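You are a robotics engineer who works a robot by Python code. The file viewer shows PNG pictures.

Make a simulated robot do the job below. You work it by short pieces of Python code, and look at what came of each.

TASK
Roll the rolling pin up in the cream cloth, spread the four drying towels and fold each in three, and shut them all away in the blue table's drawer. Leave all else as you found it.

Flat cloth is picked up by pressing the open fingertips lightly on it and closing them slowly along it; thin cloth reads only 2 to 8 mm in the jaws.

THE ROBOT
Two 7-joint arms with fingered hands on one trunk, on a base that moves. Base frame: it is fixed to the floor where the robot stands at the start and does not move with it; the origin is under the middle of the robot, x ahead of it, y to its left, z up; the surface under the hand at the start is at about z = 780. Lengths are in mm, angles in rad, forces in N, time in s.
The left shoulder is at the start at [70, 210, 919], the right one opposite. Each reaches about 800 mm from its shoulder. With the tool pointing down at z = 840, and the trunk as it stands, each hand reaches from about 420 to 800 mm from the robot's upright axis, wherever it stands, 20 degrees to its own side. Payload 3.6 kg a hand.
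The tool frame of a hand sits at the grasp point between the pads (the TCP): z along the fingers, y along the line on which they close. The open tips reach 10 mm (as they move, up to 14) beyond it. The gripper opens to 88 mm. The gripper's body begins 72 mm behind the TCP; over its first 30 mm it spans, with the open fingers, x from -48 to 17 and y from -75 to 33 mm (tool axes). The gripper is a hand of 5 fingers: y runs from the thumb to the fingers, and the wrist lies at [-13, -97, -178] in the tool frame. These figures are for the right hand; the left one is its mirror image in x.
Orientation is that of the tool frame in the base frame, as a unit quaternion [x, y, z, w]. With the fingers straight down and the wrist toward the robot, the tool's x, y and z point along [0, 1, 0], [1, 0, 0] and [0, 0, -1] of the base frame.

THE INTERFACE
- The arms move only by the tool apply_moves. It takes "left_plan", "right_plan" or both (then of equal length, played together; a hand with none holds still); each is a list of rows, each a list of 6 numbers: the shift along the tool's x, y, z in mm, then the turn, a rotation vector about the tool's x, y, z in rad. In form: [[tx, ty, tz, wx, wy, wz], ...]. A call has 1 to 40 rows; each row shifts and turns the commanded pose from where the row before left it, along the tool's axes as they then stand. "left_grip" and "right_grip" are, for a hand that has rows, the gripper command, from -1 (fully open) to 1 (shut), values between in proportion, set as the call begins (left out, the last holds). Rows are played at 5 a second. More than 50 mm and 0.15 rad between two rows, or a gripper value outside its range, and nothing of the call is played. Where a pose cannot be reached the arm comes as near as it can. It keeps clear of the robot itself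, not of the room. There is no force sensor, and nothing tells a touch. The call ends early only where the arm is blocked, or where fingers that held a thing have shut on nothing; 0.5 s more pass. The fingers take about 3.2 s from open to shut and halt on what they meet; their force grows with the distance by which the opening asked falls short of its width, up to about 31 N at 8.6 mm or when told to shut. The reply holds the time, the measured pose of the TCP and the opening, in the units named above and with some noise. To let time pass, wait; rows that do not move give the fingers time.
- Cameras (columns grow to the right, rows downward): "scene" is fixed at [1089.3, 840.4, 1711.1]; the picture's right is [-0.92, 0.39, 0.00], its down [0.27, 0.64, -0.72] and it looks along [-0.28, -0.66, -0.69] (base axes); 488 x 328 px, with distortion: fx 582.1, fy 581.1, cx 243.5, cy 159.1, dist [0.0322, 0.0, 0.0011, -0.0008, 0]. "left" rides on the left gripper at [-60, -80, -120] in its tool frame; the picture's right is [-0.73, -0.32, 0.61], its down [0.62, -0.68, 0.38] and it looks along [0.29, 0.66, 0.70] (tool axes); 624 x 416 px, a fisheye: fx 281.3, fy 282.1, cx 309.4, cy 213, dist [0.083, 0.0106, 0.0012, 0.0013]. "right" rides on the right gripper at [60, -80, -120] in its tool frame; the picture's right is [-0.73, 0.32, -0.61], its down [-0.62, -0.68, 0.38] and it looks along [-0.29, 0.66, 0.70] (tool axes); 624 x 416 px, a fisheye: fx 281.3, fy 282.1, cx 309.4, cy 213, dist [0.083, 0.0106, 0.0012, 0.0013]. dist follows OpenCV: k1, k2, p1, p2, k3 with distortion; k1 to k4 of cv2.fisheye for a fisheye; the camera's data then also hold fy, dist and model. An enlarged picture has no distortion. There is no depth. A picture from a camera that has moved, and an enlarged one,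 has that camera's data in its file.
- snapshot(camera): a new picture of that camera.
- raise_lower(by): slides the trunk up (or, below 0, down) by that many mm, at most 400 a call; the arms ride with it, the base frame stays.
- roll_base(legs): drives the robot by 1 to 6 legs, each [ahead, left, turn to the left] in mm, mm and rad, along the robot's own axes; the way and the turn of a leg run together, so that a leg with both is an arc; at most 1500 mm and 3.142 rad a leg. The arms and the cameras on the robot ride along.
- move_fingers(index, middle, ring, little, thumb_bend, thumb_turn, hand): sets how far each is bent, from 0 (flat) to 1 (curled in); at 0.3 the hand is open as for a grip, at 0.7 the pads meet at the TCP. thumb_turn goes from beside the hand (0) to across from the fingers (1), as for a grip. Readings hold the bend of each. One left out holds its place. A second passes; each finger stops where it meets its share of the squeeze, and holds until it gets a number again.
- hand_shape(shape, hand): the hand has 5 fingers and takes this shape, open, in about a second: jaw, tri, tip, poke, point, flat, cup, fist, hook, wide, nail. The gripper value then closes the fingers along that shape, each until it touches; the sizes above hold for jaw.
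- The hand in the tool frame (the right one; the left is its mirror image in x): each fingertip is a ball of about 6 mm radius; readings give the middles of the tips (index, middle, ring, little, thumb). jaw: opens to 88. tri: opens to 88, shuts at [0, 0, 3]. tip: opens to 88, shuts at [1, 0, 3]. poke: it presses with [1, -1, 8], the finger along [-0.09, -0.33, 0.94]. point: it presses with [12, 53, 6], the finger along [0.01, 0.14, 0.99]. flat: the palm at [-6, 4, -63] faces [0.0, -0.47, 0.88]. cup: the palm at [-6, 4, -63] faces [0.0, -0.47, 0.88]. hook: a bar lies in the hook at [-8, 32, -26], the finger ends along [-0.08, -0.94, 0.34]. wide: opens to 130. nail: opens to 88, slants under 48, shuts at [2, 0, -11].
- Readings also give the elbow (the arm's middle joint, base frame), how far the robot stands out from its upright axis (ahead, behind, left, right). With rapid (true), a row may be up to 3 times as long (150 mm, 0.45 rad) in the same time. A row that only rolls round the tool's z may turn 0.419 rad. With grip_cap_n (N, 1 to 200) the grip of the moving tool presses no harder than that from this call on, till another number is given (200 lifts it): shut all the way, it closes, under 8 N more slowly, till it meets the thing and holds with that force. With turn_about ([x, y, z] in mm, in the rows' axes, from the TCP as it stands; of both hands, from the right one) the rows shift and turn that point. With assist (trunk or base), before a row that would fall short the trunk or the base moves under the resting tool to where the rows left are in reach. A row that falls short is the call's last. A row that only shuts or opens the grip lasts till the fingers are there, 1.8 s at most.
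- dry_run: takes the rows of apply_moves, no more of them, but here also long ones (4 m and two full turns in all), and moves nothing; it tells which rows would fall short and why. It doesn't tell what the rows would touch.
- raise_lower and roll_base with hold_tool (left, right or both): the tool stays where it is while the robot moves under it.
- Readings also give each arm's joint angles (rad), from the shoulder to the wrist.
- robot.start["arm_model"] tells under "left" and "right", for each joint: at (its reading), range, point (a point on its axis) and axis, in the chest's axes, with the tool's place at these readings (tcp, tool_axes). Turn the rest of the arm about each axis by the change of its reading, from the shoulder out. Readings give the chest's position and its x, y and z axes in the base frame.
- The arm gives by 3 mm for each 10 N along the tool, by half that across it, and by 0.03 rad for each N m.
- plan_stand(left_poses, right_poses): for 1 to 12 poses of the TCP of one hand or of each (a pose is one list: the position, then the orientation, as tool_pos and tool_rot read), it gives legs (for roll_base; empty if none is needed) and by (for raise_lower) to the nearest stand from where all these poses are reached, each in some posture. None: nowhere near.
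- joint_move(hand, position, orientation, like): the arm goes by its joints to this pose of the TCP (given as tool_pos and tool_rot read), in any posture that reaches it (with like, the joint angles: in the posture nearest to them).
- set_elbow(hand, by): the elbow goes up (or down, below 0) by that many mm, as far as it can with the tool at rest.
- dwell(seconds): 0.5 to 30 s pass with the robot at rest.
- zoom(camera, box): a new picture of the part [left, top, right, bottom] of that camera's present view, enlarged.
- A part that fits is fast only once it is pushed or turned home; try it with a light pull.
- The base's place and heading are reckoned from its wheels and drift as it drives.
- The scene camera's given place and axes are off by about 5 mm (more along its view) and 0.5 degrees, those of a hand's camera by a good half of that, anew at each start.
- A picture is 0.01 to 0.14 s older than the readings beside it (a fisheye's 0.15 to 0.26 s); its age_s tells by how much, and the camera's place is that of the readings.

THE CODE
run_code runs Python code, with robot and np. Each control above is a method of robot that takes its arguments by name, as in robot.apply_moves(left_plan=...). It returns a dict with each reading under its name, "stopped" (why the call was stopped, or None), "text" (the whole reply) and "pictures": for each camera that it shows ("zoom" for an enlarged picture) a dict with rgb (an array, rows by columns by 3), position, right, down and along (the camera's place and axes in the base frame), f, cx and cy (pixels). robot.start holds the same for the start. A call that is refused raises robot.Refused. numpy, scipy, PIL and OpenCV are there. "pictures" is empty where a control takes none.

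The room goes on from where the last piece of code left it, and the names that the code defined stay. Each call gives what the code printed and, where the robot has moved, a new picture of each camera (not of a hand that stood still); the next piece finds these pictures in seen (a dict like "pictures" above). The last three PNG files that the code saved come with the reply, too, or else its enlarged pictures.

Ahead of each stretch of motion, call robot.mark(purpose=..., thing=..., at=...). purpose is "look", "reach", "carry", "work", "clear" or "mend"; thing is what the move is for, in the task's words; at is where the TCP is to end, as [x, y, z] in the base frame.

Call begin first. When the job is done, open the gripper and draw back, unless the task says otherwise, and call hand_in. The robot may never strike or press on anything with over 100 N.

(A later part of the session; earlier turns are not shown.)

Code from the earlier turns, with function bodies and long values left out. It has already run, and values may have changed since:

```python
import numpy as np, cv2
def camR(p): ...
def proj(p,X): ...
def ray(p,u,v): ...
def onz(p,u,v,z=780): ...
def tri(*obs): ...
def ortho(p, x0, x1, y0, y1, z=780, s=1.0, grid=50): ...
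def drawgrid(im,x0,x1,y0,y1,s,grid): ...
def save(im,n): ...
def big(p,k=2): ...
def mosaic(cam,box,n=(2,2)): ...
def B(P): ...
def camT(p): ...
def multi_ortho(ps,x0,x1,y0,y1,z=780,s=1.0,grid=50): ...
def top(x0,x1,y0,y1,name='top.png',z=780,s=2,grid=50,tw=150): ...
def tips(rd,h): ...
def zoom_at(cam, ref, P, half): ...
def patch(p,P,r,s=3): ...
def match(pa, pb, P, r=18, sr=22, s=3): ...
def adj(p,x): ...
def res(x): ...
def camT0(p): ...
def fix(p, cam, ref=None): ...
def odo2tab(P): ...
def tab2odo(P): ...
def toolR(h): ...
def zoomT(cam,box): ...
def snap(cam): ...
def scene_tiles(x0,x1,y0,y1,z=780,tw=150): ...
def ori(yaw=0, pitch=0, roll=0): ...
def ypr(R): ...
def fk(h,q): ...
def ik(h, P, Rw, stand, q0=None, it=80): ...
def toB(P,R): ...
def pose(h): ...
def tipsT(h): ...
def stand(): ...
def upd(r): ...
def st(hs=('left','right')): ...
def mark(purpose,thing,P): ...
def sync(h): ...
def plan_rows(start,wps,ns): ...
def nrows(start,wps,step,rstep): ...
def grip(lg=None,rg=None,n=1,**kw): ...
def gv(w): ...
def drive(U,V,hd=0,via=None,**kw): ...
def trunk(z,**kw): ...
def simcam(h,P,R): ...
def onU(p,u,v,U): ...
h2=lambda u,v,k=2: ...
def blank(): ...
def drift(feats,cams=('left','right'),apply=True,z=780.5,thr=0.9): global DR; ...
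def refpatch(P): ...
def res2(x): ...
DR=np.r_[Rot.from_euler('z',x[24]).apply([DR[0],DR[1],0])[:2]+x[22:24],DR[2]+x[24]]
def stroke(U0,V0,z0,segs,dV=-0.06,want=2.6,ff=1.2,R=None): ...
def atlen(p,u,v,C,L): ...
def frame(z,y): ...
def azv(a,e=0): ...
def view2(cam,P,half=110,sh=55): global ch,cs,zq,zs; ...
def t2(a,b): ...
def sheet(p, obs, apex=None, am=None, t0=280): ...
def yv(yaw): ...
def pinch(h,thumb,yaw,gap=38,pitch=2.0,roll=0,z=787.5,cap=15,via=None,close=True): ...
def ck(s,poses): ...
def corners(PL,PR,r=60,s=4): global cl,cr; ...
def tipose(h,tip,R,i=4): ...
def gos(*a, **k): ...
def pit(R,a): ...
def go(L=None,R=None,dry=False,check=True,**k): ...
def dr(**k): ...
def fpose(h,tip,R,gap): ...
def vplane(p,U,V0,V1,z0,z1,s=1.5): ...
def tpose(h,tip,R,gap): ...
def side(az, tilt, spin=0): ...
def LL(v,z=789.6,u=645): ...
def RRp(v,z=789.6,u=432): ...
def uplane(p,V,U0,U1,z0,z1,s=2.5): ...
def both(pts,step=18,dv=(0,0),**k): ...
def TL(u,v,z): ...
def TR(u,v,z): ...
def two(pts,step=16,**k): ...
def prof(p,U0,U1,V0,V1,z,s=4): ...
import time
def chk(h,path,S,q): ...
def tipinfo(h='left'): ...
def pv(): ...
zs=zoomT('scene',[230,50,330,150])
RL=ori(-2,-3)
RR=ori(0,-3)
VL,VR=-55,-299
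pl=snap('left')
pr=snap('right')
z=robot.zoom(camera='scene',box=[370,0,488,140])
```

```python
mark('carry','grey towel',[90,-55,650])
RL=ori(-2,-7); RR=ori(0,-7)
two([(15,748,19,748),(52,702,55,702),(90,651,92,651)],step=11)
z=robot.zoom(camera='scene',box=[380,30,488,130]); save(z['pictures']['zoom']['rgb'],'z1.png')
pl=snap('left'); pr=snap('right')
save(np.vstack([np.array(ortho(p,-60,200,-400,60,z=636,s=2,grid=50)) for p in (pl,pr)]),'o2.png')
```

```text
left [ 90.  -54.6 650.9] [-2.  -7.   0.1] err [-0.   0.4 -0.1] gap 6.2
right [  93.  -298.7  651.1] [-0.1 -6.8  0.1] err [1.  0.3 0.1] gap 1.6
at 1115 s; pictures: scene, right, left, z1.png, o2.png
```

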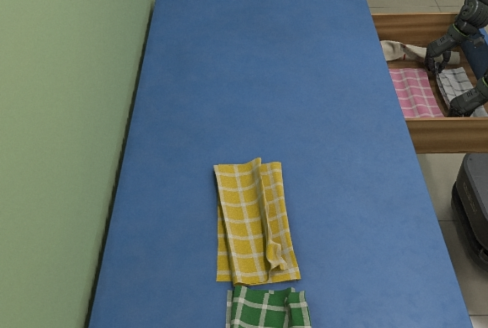

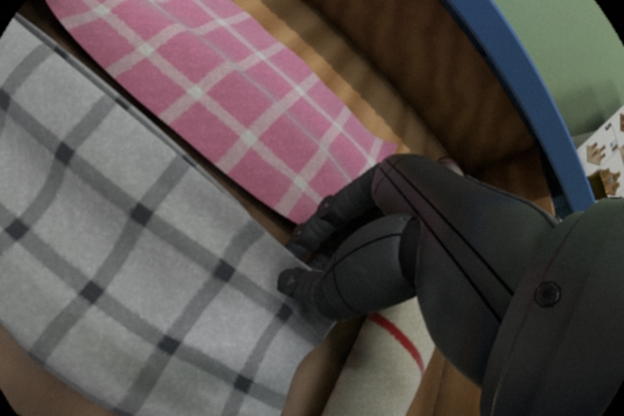

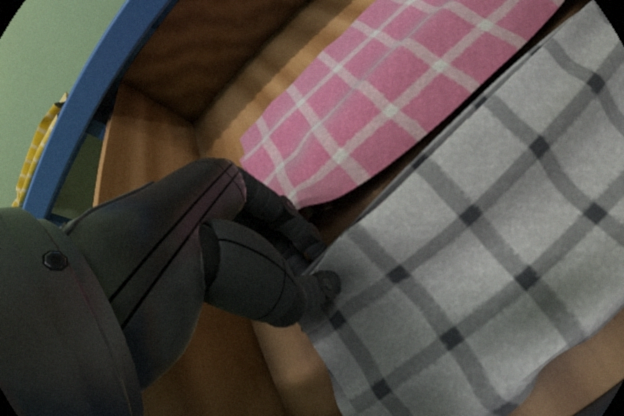

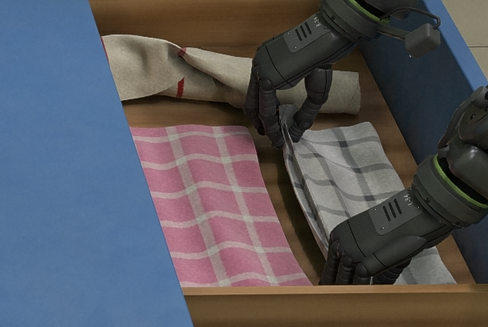

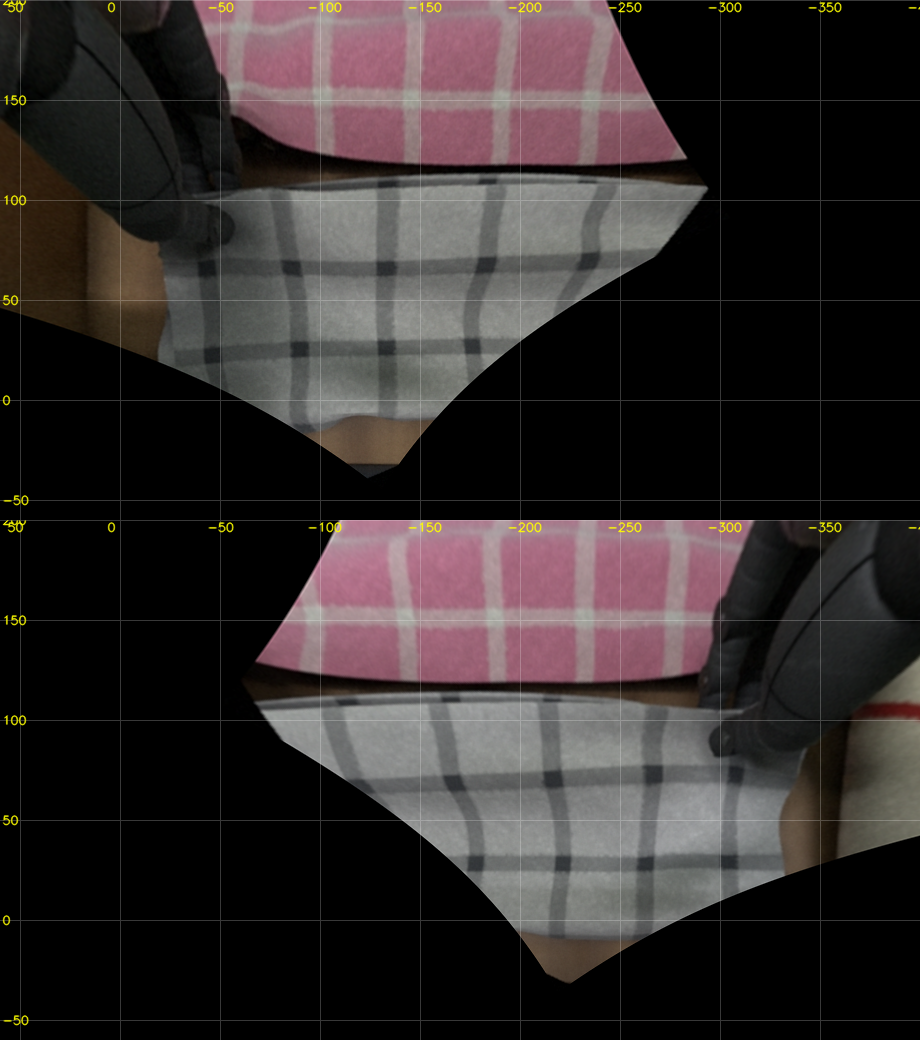

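```python
mark('clear','grey towel',[96,-55,692])
two([(95,657,97,657)],step=1.6,lg=gv(42),rg=gv(42),hold=2)
two([(99,670,101,670),(102,694,104,694)],step=10)
z=robot.zoom(camera='scene',box=[380,30,488,130]); save(z['pictures']['zoom']['rgb'],'z1.png')
pl=snap('left'); pr=snap('right')
save(np.vstack([np.array(ortho(p,-60,200,-400,60,z=638,s=2,grid=50)) for p in (pl,pr)]),'o2.png')
```

```text
left [ 94.7 -55.2 656.3] [-2.  -7.   0.1] err [-0.3 -0.2 -0.7] gap 41.4
right [  97.8 -299.2  656.1] [-0.1 -6.8  0.1] err [ 0.8 -0.2 -0.9] gap 41.6
left [102.  -55.4 692.8] [-2.  -7.   0.1] err [-0.  -0.4 -1.2] gap 41.4
right [ 104.  -298.9  693.3] [-0.1 -6.8  0.1] err [-0.   0.1 -0.7] gap 41.6
at 1119 s; pictures: scene, right, left, z1.png, o2.png
```

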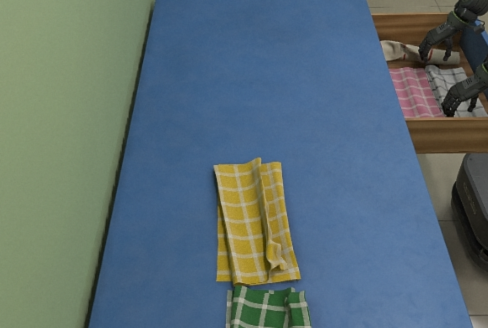

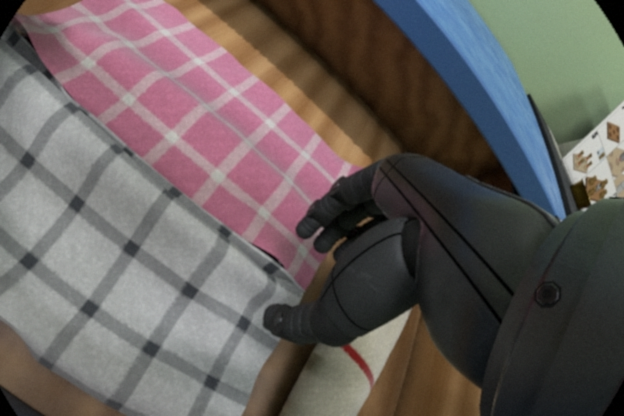

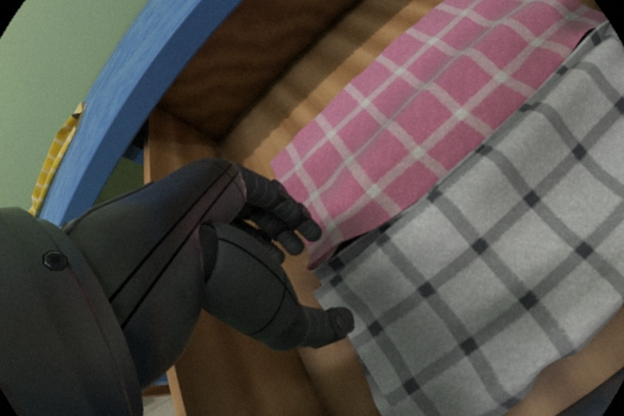

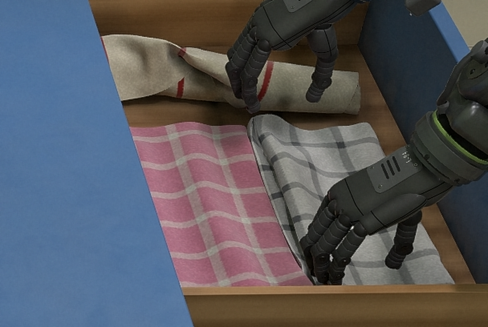

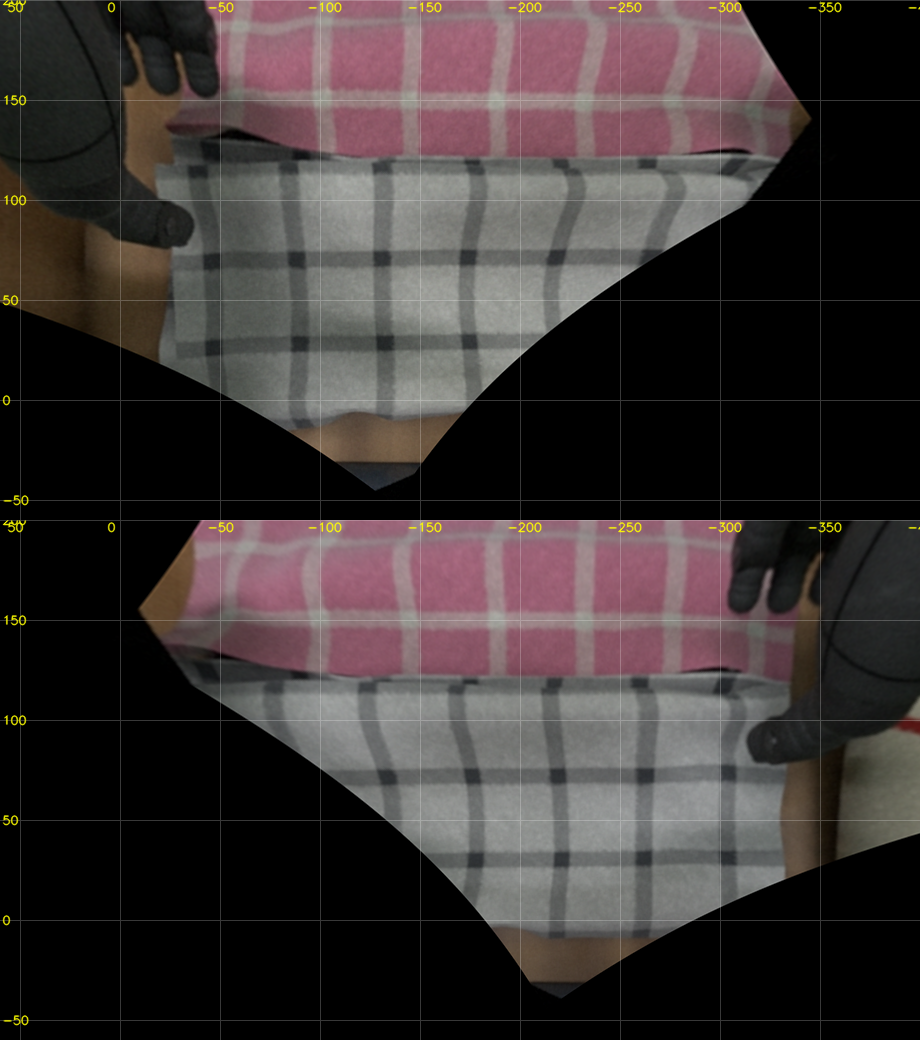

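```python
top(560,790,210,610,'top.png',z=784,s=2.6,grid=20)
z=robot.zoom(camera='scene',box=[205,240,310,310]); save(z['pictures']['zoom']['rgb'],'z1.png')
z=robot.zoom(camera='scene',box=[205,150,300,215]); save(z['pictures']['zoom']['rgb'],'z2.png')
```

```text
at 1119 s; pictures: top.png, z1.png, z2.png
```

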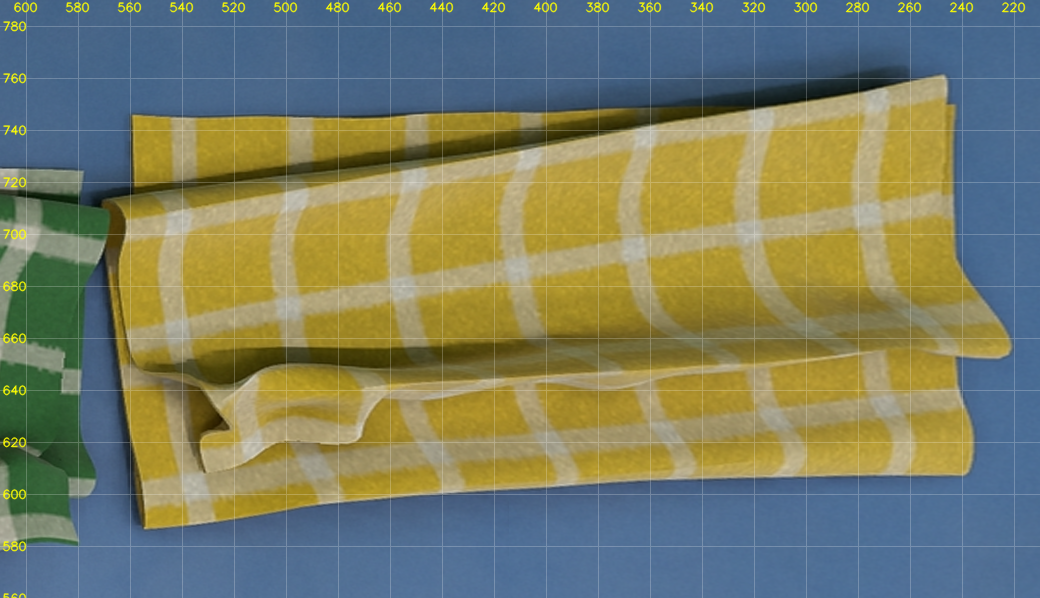

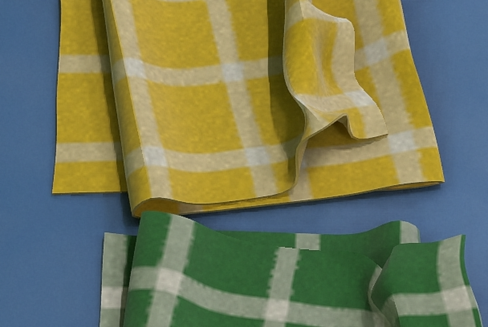

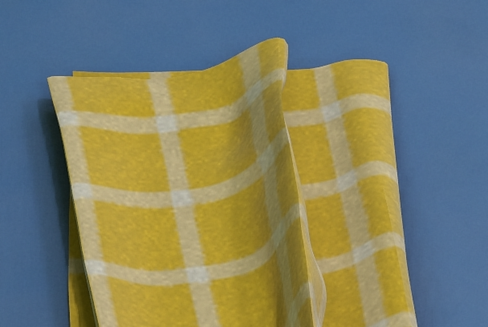

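```python
mark('reach','yellow towel',[711,523,830])
go(L=[(np.array([135,-55,770.]),ori(-2,-4)),(np.array([200,-54,830.]),ori(-2,0)),(np.array([270,-53,855.]),ori(-2,0))],R=[(np.array([135,-297,770.]),ori(0,-4)),(np.array([200,-293,830.]),ori(0,0)),(np.array([270,-289,855.]),ori(0,0))],step=26,lg=gv(45),rg=gv(45))
r=drive(72,406,0); print(r['stopped'])
RL=ori(-2,-2); RR=ori(0,-0.5)
go(L=[(np.array([710,524,832.]),RL)],R=[(np.array([713,288,832.]),RR)],step=20)
pl=snap('left'); pr=snap('right')
save(np.vstack([np.array(ortho(p,580,790,210,610,z=783,s=2.4,grid=20)) for p in (pl,pr)]),'o.png')
```

```text
left [270.7 -53.5 854.4] [-2.   0.1  0.1] err [ 0.7 -0.5 -0.6] gap 44.6
right [ 269.4 -288.8  855.1] [-0.1 -0.   0. ] err [-0.6  0.2  0.1] gap 44.6
left [633.6 511.1 854. ] [-1.2 -0.   0. ] gap 44.6 q [ 1.42  0.56 -1.97  1.6   0.67 -0.91  1.49]
right [635.8 275.7 855. ] [ 0.6 -0.1 -0.1] gap 44.6 q [ 1.12  0.61 -1.54  1.61  0.55 -1.09  1.26]
stand [  53.3  385.9    0.7 1222.7] t 1124.9
None
left [709.5 522.2 832.7] [-2.3 -1.7  0.1] err [-0.5 -1.8  0.7] gap 44.6
right [712.5 286.1 832.2] [ 0.2 -0.3  0. ] err [-0.5 -1.9  0.2] gap 44.6
at 1127 s; pictures: scene, right, left, o.png
```

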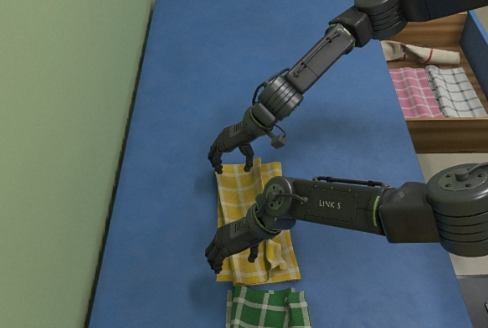

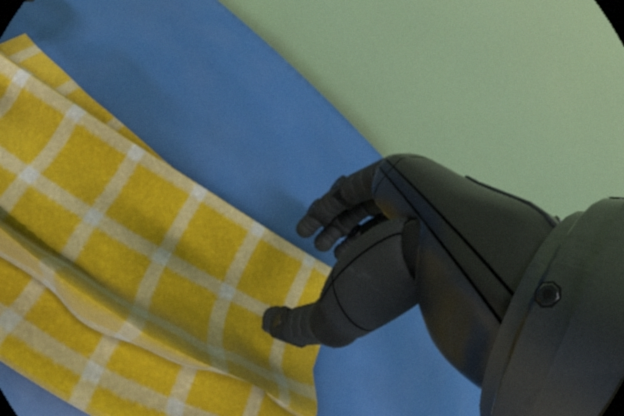

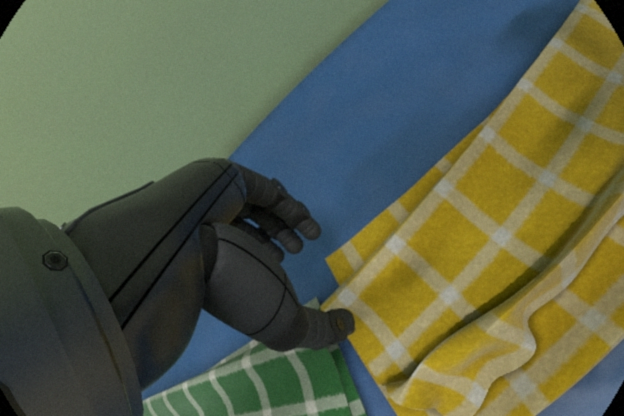

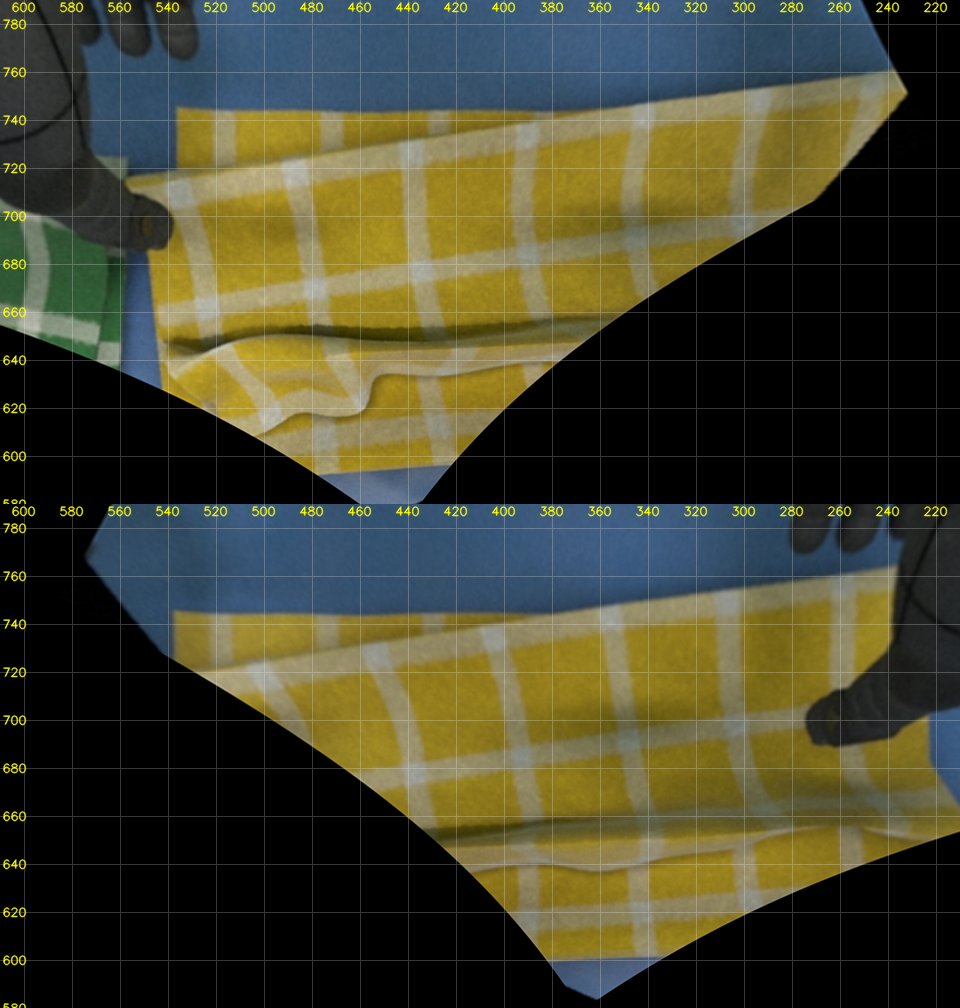

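```python
DR[:2]+=np.array([2,22]); sync('left'); sync('right')
RL=ori(-2,-3.5); RR=ori(0,-1)
PL=np.array([708.5,522,789.]); PR=np.array([707.5,288,790.])
mark('reach','yellow towel',PL)
gos(L=[(PL+[0,0,20],RL),(PL,RL)],R=[(PR+[0,0,20],RR),(PR,RR)],step=10,grip_cap_n=15)
print(np.round(tipsT('left')[[0,1,4]],1),np.round(tipsT('right')[[0,1,4]],1))
sh=np.array([-15,0,0.])
mark('work','yellow towel',PL+sh)
gos(L=[(PL+sh,RL)],R=[(PR+sh,RR)],lg=gv(15),rg=gv(15),step=2.7,hold=2)
pv()
z=robot.zoom(camera='scene',box=[205,240,290,300]); save(z['pictures']['zoom']['rgb'],'z1.png')
z=robot.zoom(camera='scene',box=[205,145,290,205]); save(z['pictures']['zoom']['rgb'],'z2.png')
```

```text
left [709.1 521.2 791.5] [-1.9 -3.5 -0.1] err [ 0.6 -0.8  2.5] gap 44.4
right [707.5 288.2 792.5] [-0.2 -0.9  0.1] err [0.  0.2 2.5] gap 44.9
[[736.3 515.6 786.9]
 [737.5 529.1 787.3]
 [679.8 522.6 791.2]] [[735.2 292.1 788.2]
 [735.8 279.5 788.5]
 [678.5 288.  790.5]]
left [694.  521.1 790.3] [-1.9 -3.7 -0.1] err [ 0.5 -0.9  1.3] gap 6.4
right [692.9 288.7 792. ] [-0.2 -1.2  0.1] err [0.4 0.7 2. ] gap 9.9
at 1131 s; pictures: scene, right, left, pv.png, z1.png, z2.png
```

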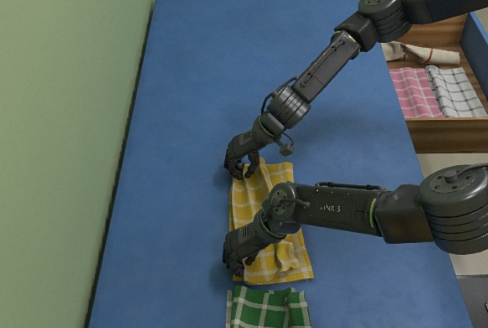

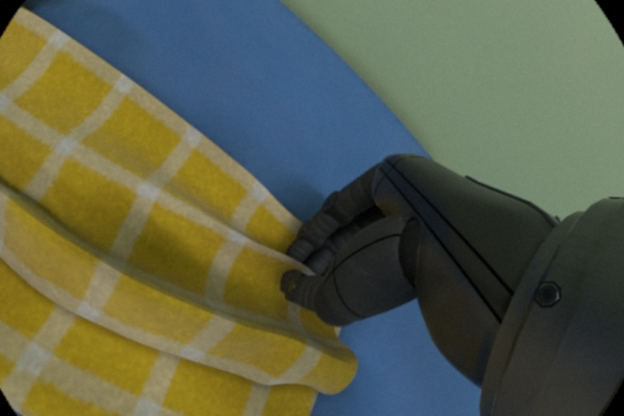

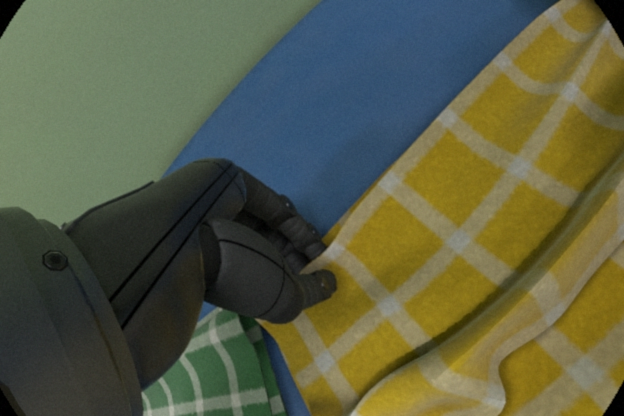

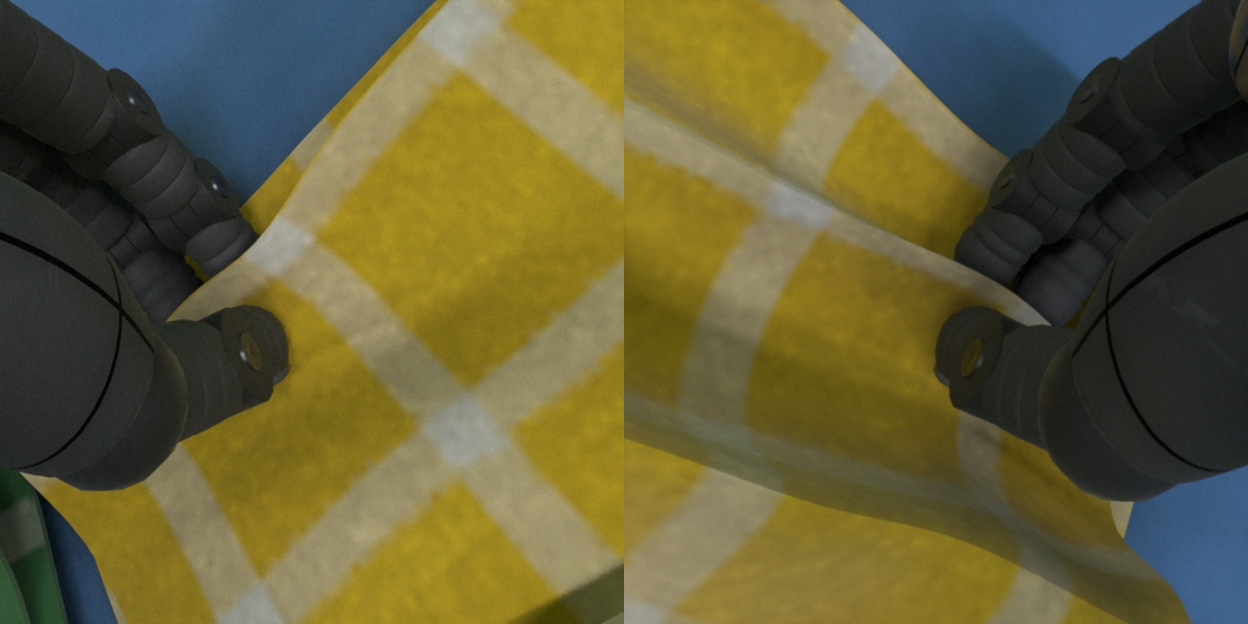

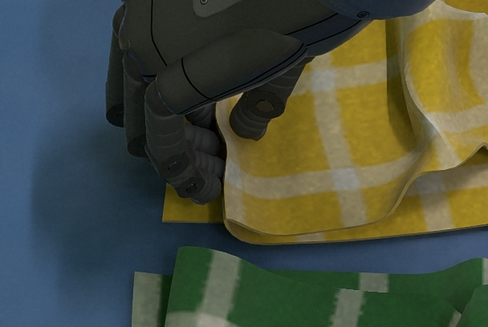

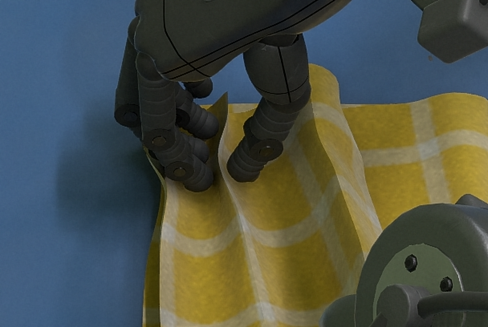

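```python
mark('mend','yellow towel',PL)
gos(L=[(PL,RL)],R=[(PR,RR)],lg=gv(45),rg=gv(45),step=2.7,hold=2)
print(np.round(tipsT('left')[[0,1,4]],1),np.round(tipsT('right')[[0,1,4]],1))
pv()
z=robot.zoom(camera='scene',box=[205,240,290,300]); save(z['pictures']['zoom']['rgb'],'z1.png')
z=robot.zoom(camera='scene',box=[205,145,290,205]); save(z['pictures']['zoom']['rgb'],'z2.png')
```

```text
left [709.3 521.5 792. ] [-1.9 -3.4 -0. ] err [ 0.8 -0.5  3. ] gap 45.8
right [707.6 288.5 792.3] [-0.3 -0.9  0.1] err [0.1 0.5 2.3] gap 42.6
[[738.3 515.7 786.1]
 [738.6 529.3 787.6]
 [680.7 523.4 790.4]] [[735.2 293.8 788.3]
 [735.2 279.4 789. ]
 [679.7 289.  789.4]]
at 1133 s; pictures: scene, right, left, pv.png, z1.png, z2.png
```

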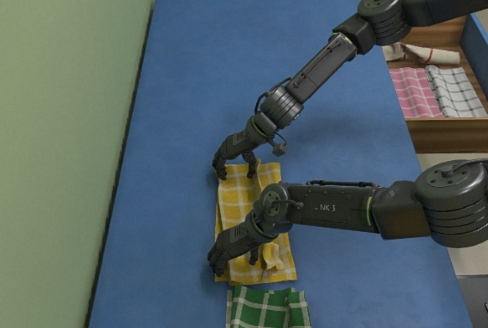

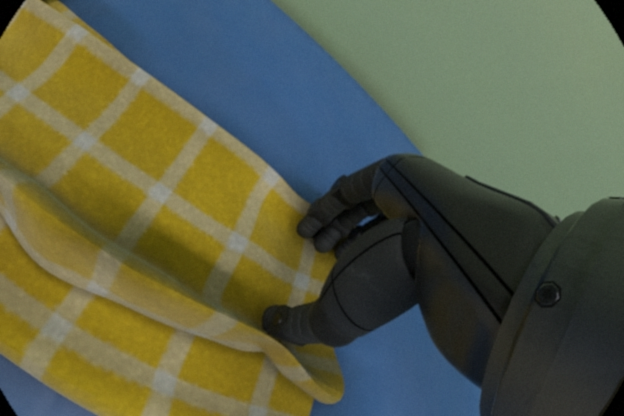

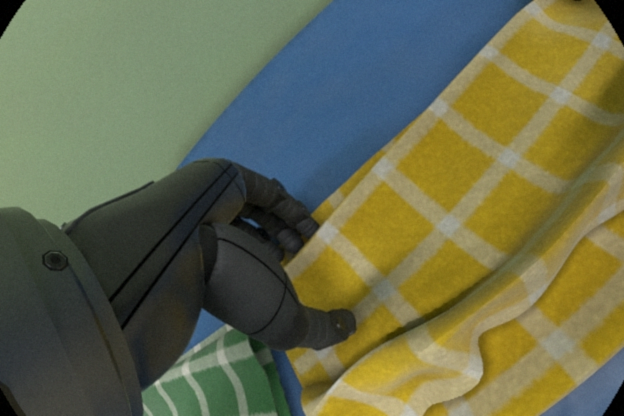

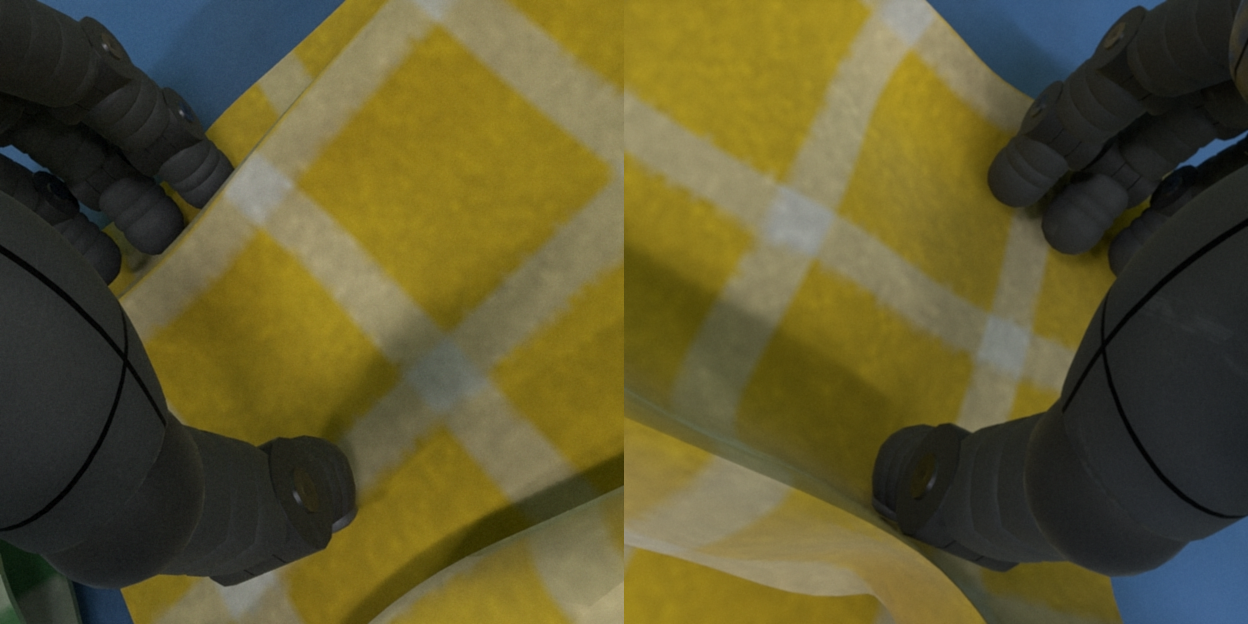

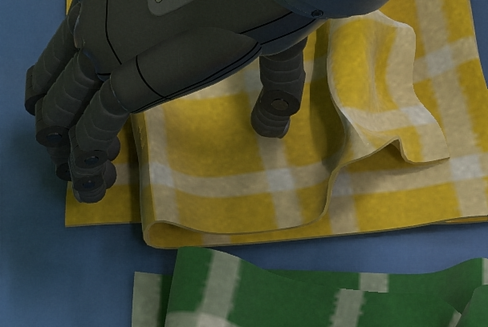

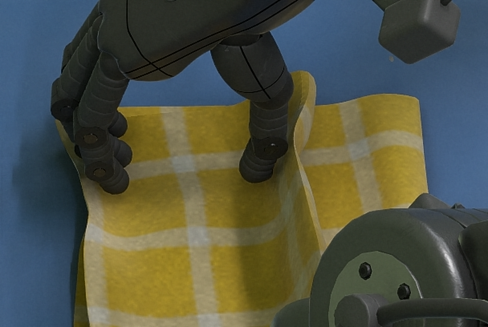

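```python
RL=ori(-2,0.3); RR=ori(0,1.8)
PL=np.array([709,522,787.]); PR=np.array([707.5,288,787.5])
gos(L=[(PL,RL)],R=[(PR,RR)],step=3,hold=1,grip_cap_n=22)
print(np.round(tipsT('left')[[0,1,4]],1),np.round(tipsT('right')[[0,1,4]],1))
gos(L=[(PL+sh,RL)],R=[(PR+sh,RR)],lg=gv(15),rg=gv(15),step=2.7,hold=2)
print(np.round(tipsT('left')[[0,1,4]],1),np.round(tipsT('right')[[0,1,4]],1))
pv()
z=robot.zoom(camera='scene',box=[205,240,290,300]); save(z['pictures']['zoom']['rgb'],'z1.png')
z=robot.zoom(camera='scene',box=[205,145,290,205]); save(z['pictures']['zoom']['rgb'],'z2.png')
```

```text
left [708.3 521.4 790.7] [-1.9 -0.1  0.1] err [-0.7 -0.6  3.7] gap 44.2
right [706.9 288.7 792.1] [-0.3  1.7  0. ] err [-0.6  0.7  4.6] gap 44.4
[[736.8 514.6 786.2]
 [738.1 529.3 786.4]
 [679.8 521.7 788.7]] [[736.2 293.9 789.6]
 [735.2 279.2 788.6]
 [677.7 288.8 789.6]]
left [695.1 521.3 790.5] [-1.9  0.1 -0.1] err [ 1.1 -0.7  3.5] gap 5.3
right [693.2 288.4 790.6] [-0.2  1.8  0.1] err [0.7 0.4 3.1] gap 9.0
[[701.8 515.8 786.5]
 [703.3 529.8 787.2]
 [686.6 520.5 787.7]] [[699.5 293.6 789.3]
 [701.  278.6 789.3]
 [685.1 288.6 789.5]]
at 1137 s; pictures: scene, right, left, pv.png, z1.png, z2.png
```

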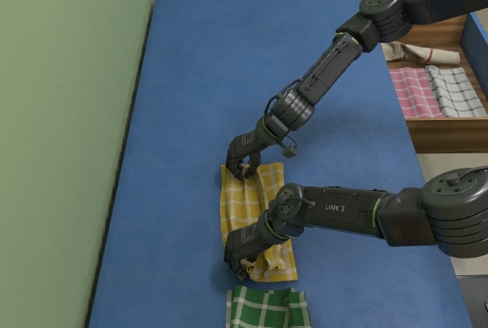

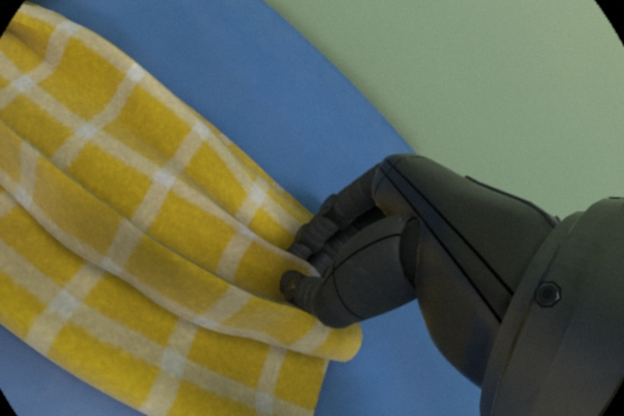

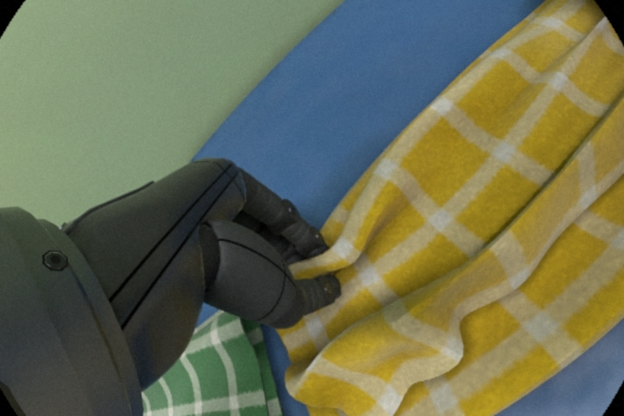

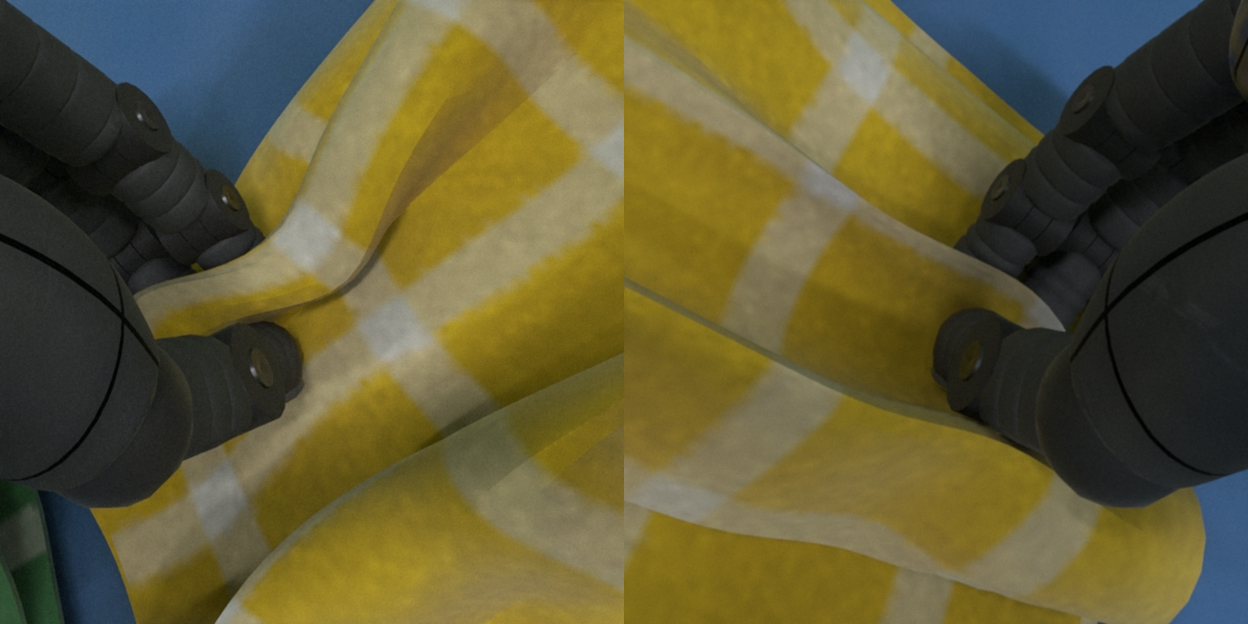

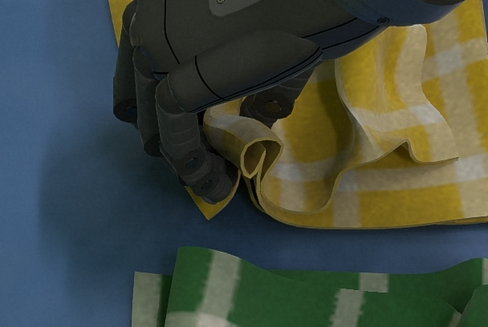

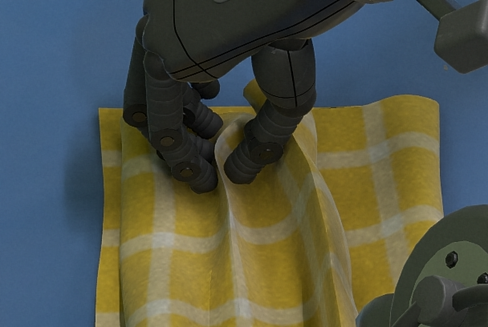

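```python
grip(lg=1,n=3,grip_cap_n=13)
RR=ori(0,0.3)
gos(R=[(np.array([694,288,803.]),RR)],step=8,rg=gv(20))
gos(R=[(np.array([712,288,806.]),RR)],step=3.6,rg=gv(46),hold=1)
pr=snap('right')
top(660,790,220,420,'top.png',z=782,s=4,grid=10)
save(np.array(ortho(pr,660,790,220,420,z=782,s=4,grid=10)),'o.png')
print(np.round(tipsT('right')[[0,1,2,4]],1))
```

```text
gaps 1.4 8.5
right [694.4 288.7 802.7] [-0.2  0.3  0.1] err [ 0.4  0.7 -0.3] gap 20.2
right [712.4 288.7 805.8] [-0.2  0.3  0.1] err [ 0.4  0.7 -0.2] gap 44.9
[[741.9 293.5 802.3]
 [741.9 278.6 802.7]
 [741.3 266.6 805.6]
 [681.7 288.8 803.8]]
at 1141 s; pictures: scene, right, left, top.png, o.png
```

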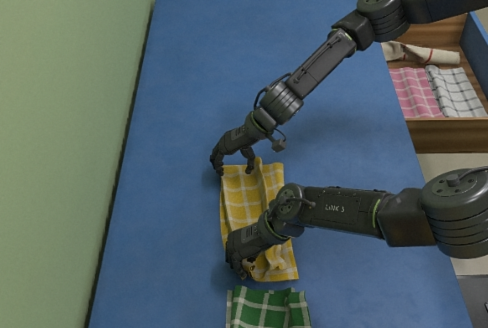

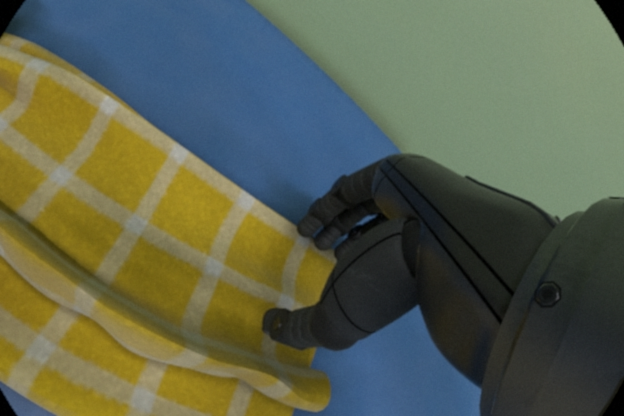

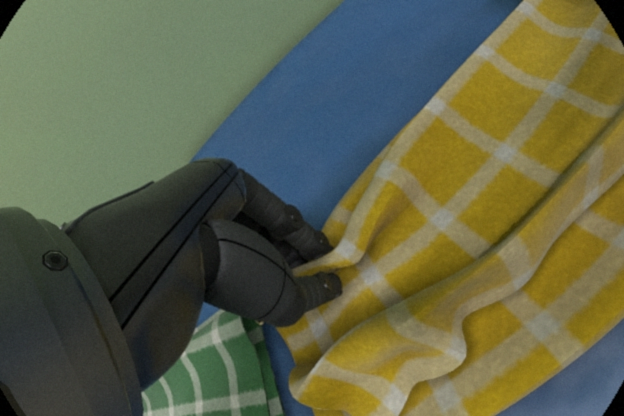

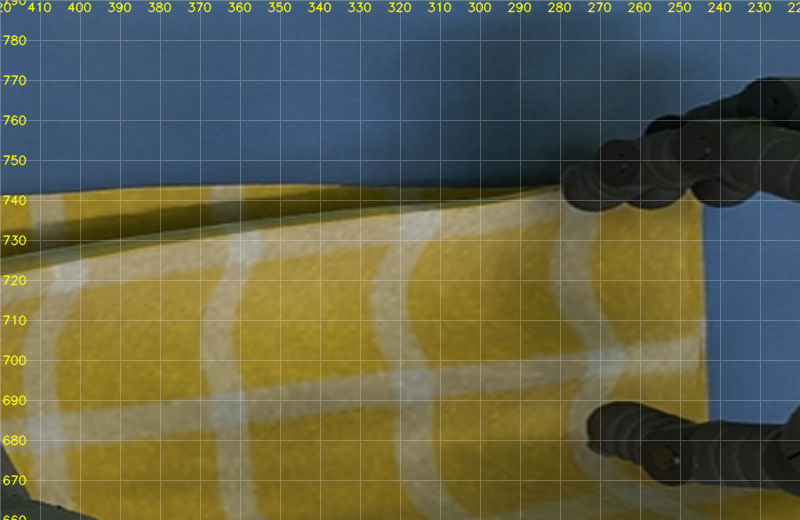

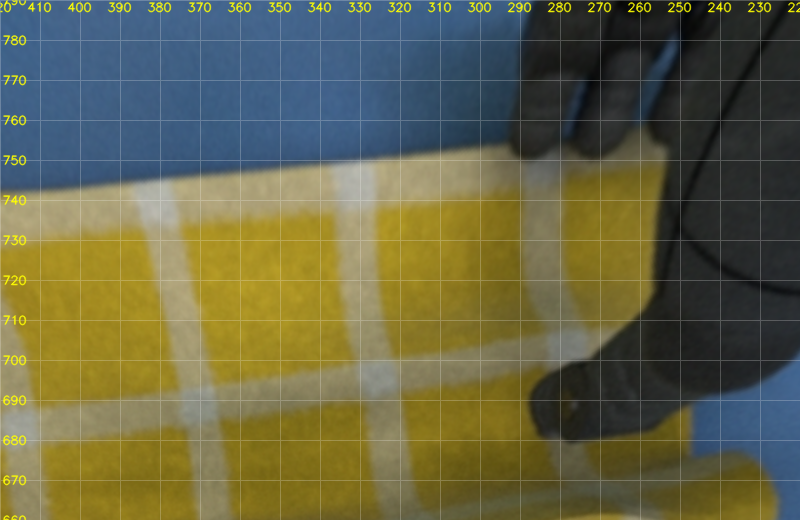

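```python
gos(R=[(np.array([717,288,802.]),RR)],step=2,rg=gv(65),hold=2)
gos(R=[(np.array([716,288,793.2]),RR)],step=6)
print(np.round(tipsT('right')[[0,1,2,4]],1))
gos(R=[(np.array([705.5,288,793.2]),RR)],step=2.7,rg=gv(45),grip_cap_n=22)
PR=np.array([705.5,288,787.])
gos(R=[(PR,RR)],step=4,hold=1)
print(np.round(tipsT('right')[[0,1,2,4]],1))
z=robot.zoom(camera='scene',box=[205,145,290,205]); save(z['pictures']['zoom']['rgb'],'z1.png')
gos(R=[(PR+sh,RR)],rg=gv(15),step=2.7,hold=2)
zl=zoomT('right',[194,180,374,350]); save(zl['rgb'],'pv.png')
z=robot.zoom(camera='scene',box=[205,145,290,205]); save(z['pictures']['zoom']['rgb'],'z2.png')
```

```text
right [717.7 288.5 801.6] [-0.2  0.3  0.1] err [ 0.7  0.5 -0.4] gap 62.6
right [716.5 288.6 793.2] [-0.2  0.4  0.2] err [ 0.5  0.6 -0. ] gap 62.6
[[754.4 293.3 789.8]
 [754.5 278.8 791.1]
 [755.3 265.2 793.3]
 [677.  288.3 790.7]]
right [705.8 288.8 792.9] [-0.2  0.4  0.2] err [ 0.3  0.8 -0.3] gap 31.1
right [705.8 288.9 790.8] [-0.2  0.3  0.2] err [0.3 0.9 3.8] gap 26.5
[[723.2 294.  788.4]
 [724.7 279.7 787.6]
 [719.1 265.8 791.5]
 [688.1 288.7 788.7]]
right [692.5 289.4 790.8] [-0.2  0.6  0.1] err [2.  1.4 3.8] gap 12.4
at 1148 s; pictures: scene, right, z1.png, pv.png, z2.png
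```

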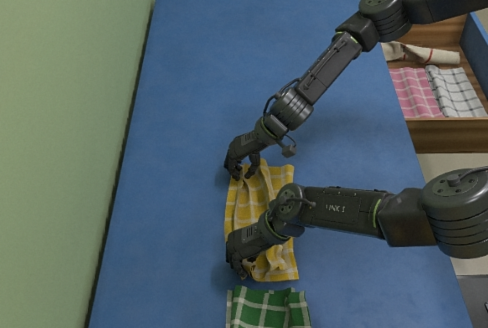

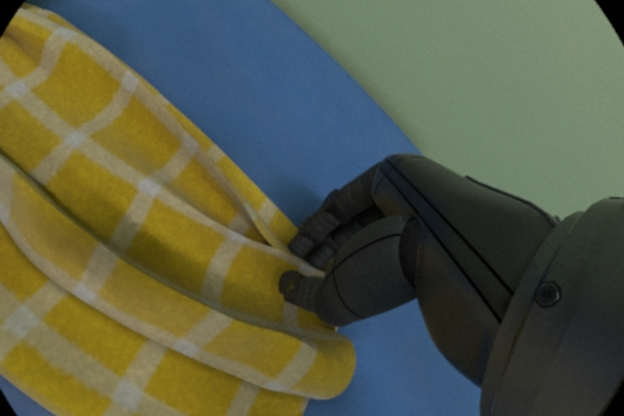

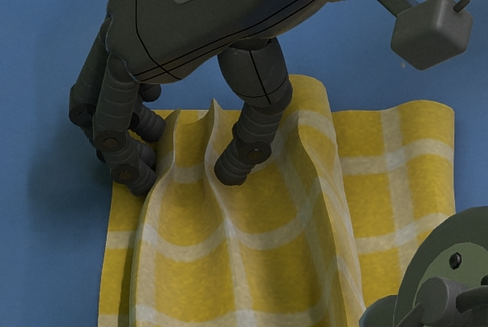

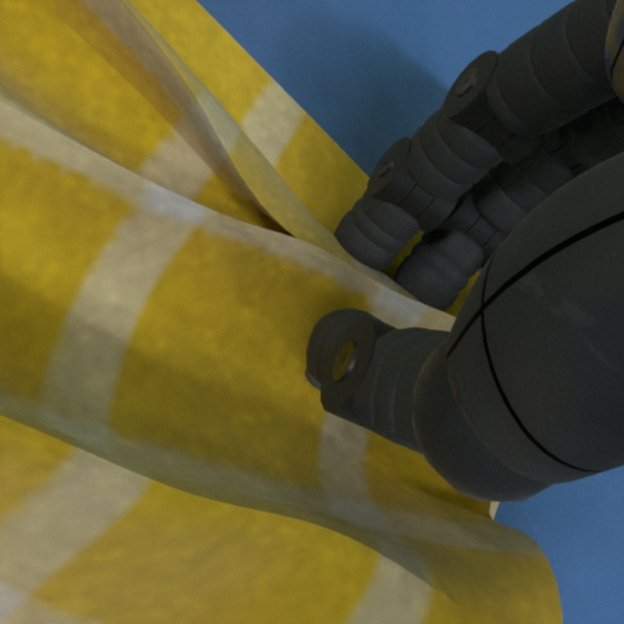

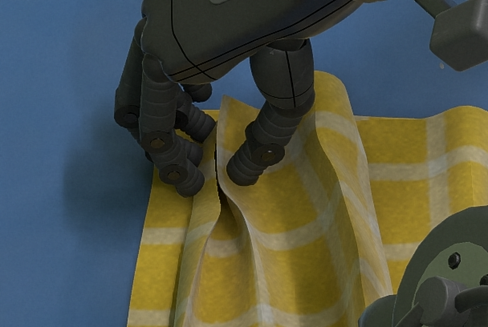

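```python
gos(R=[(np.array([703,288,787.]),ori(0,0.3)),(np.array([710,288,792.5]),ori(0,4))],ns=[4,3],rg=gv(48),hold=2)
print(np.round(tipsT('right')[[0,1,2,4]],1))
top(660,790,220,420,'top.png',z=782,s=4,grid=10)
zl=zoomT('right',[194,180,374,350]); save(zl['rgb'],'pv.png')
z=robot.zoom(camera='scene',box=[205,145,290,205]); save(z['pictures']['zoom']['rgb'],'z2.png')
```

```text
right [709.7 289.4 793.5] [-0.3  3.5  0.2] err [-0.3  1.4  1. ] gap 48.3
[[740.3 294.2 792.3]
 [739.9 280.1 792. ]
 [739.8 265.9 795.3]
 [679.  289.5 789.7]]
at 1151 s; pictures: scene, right, top.png, pv.png, z2.png
```

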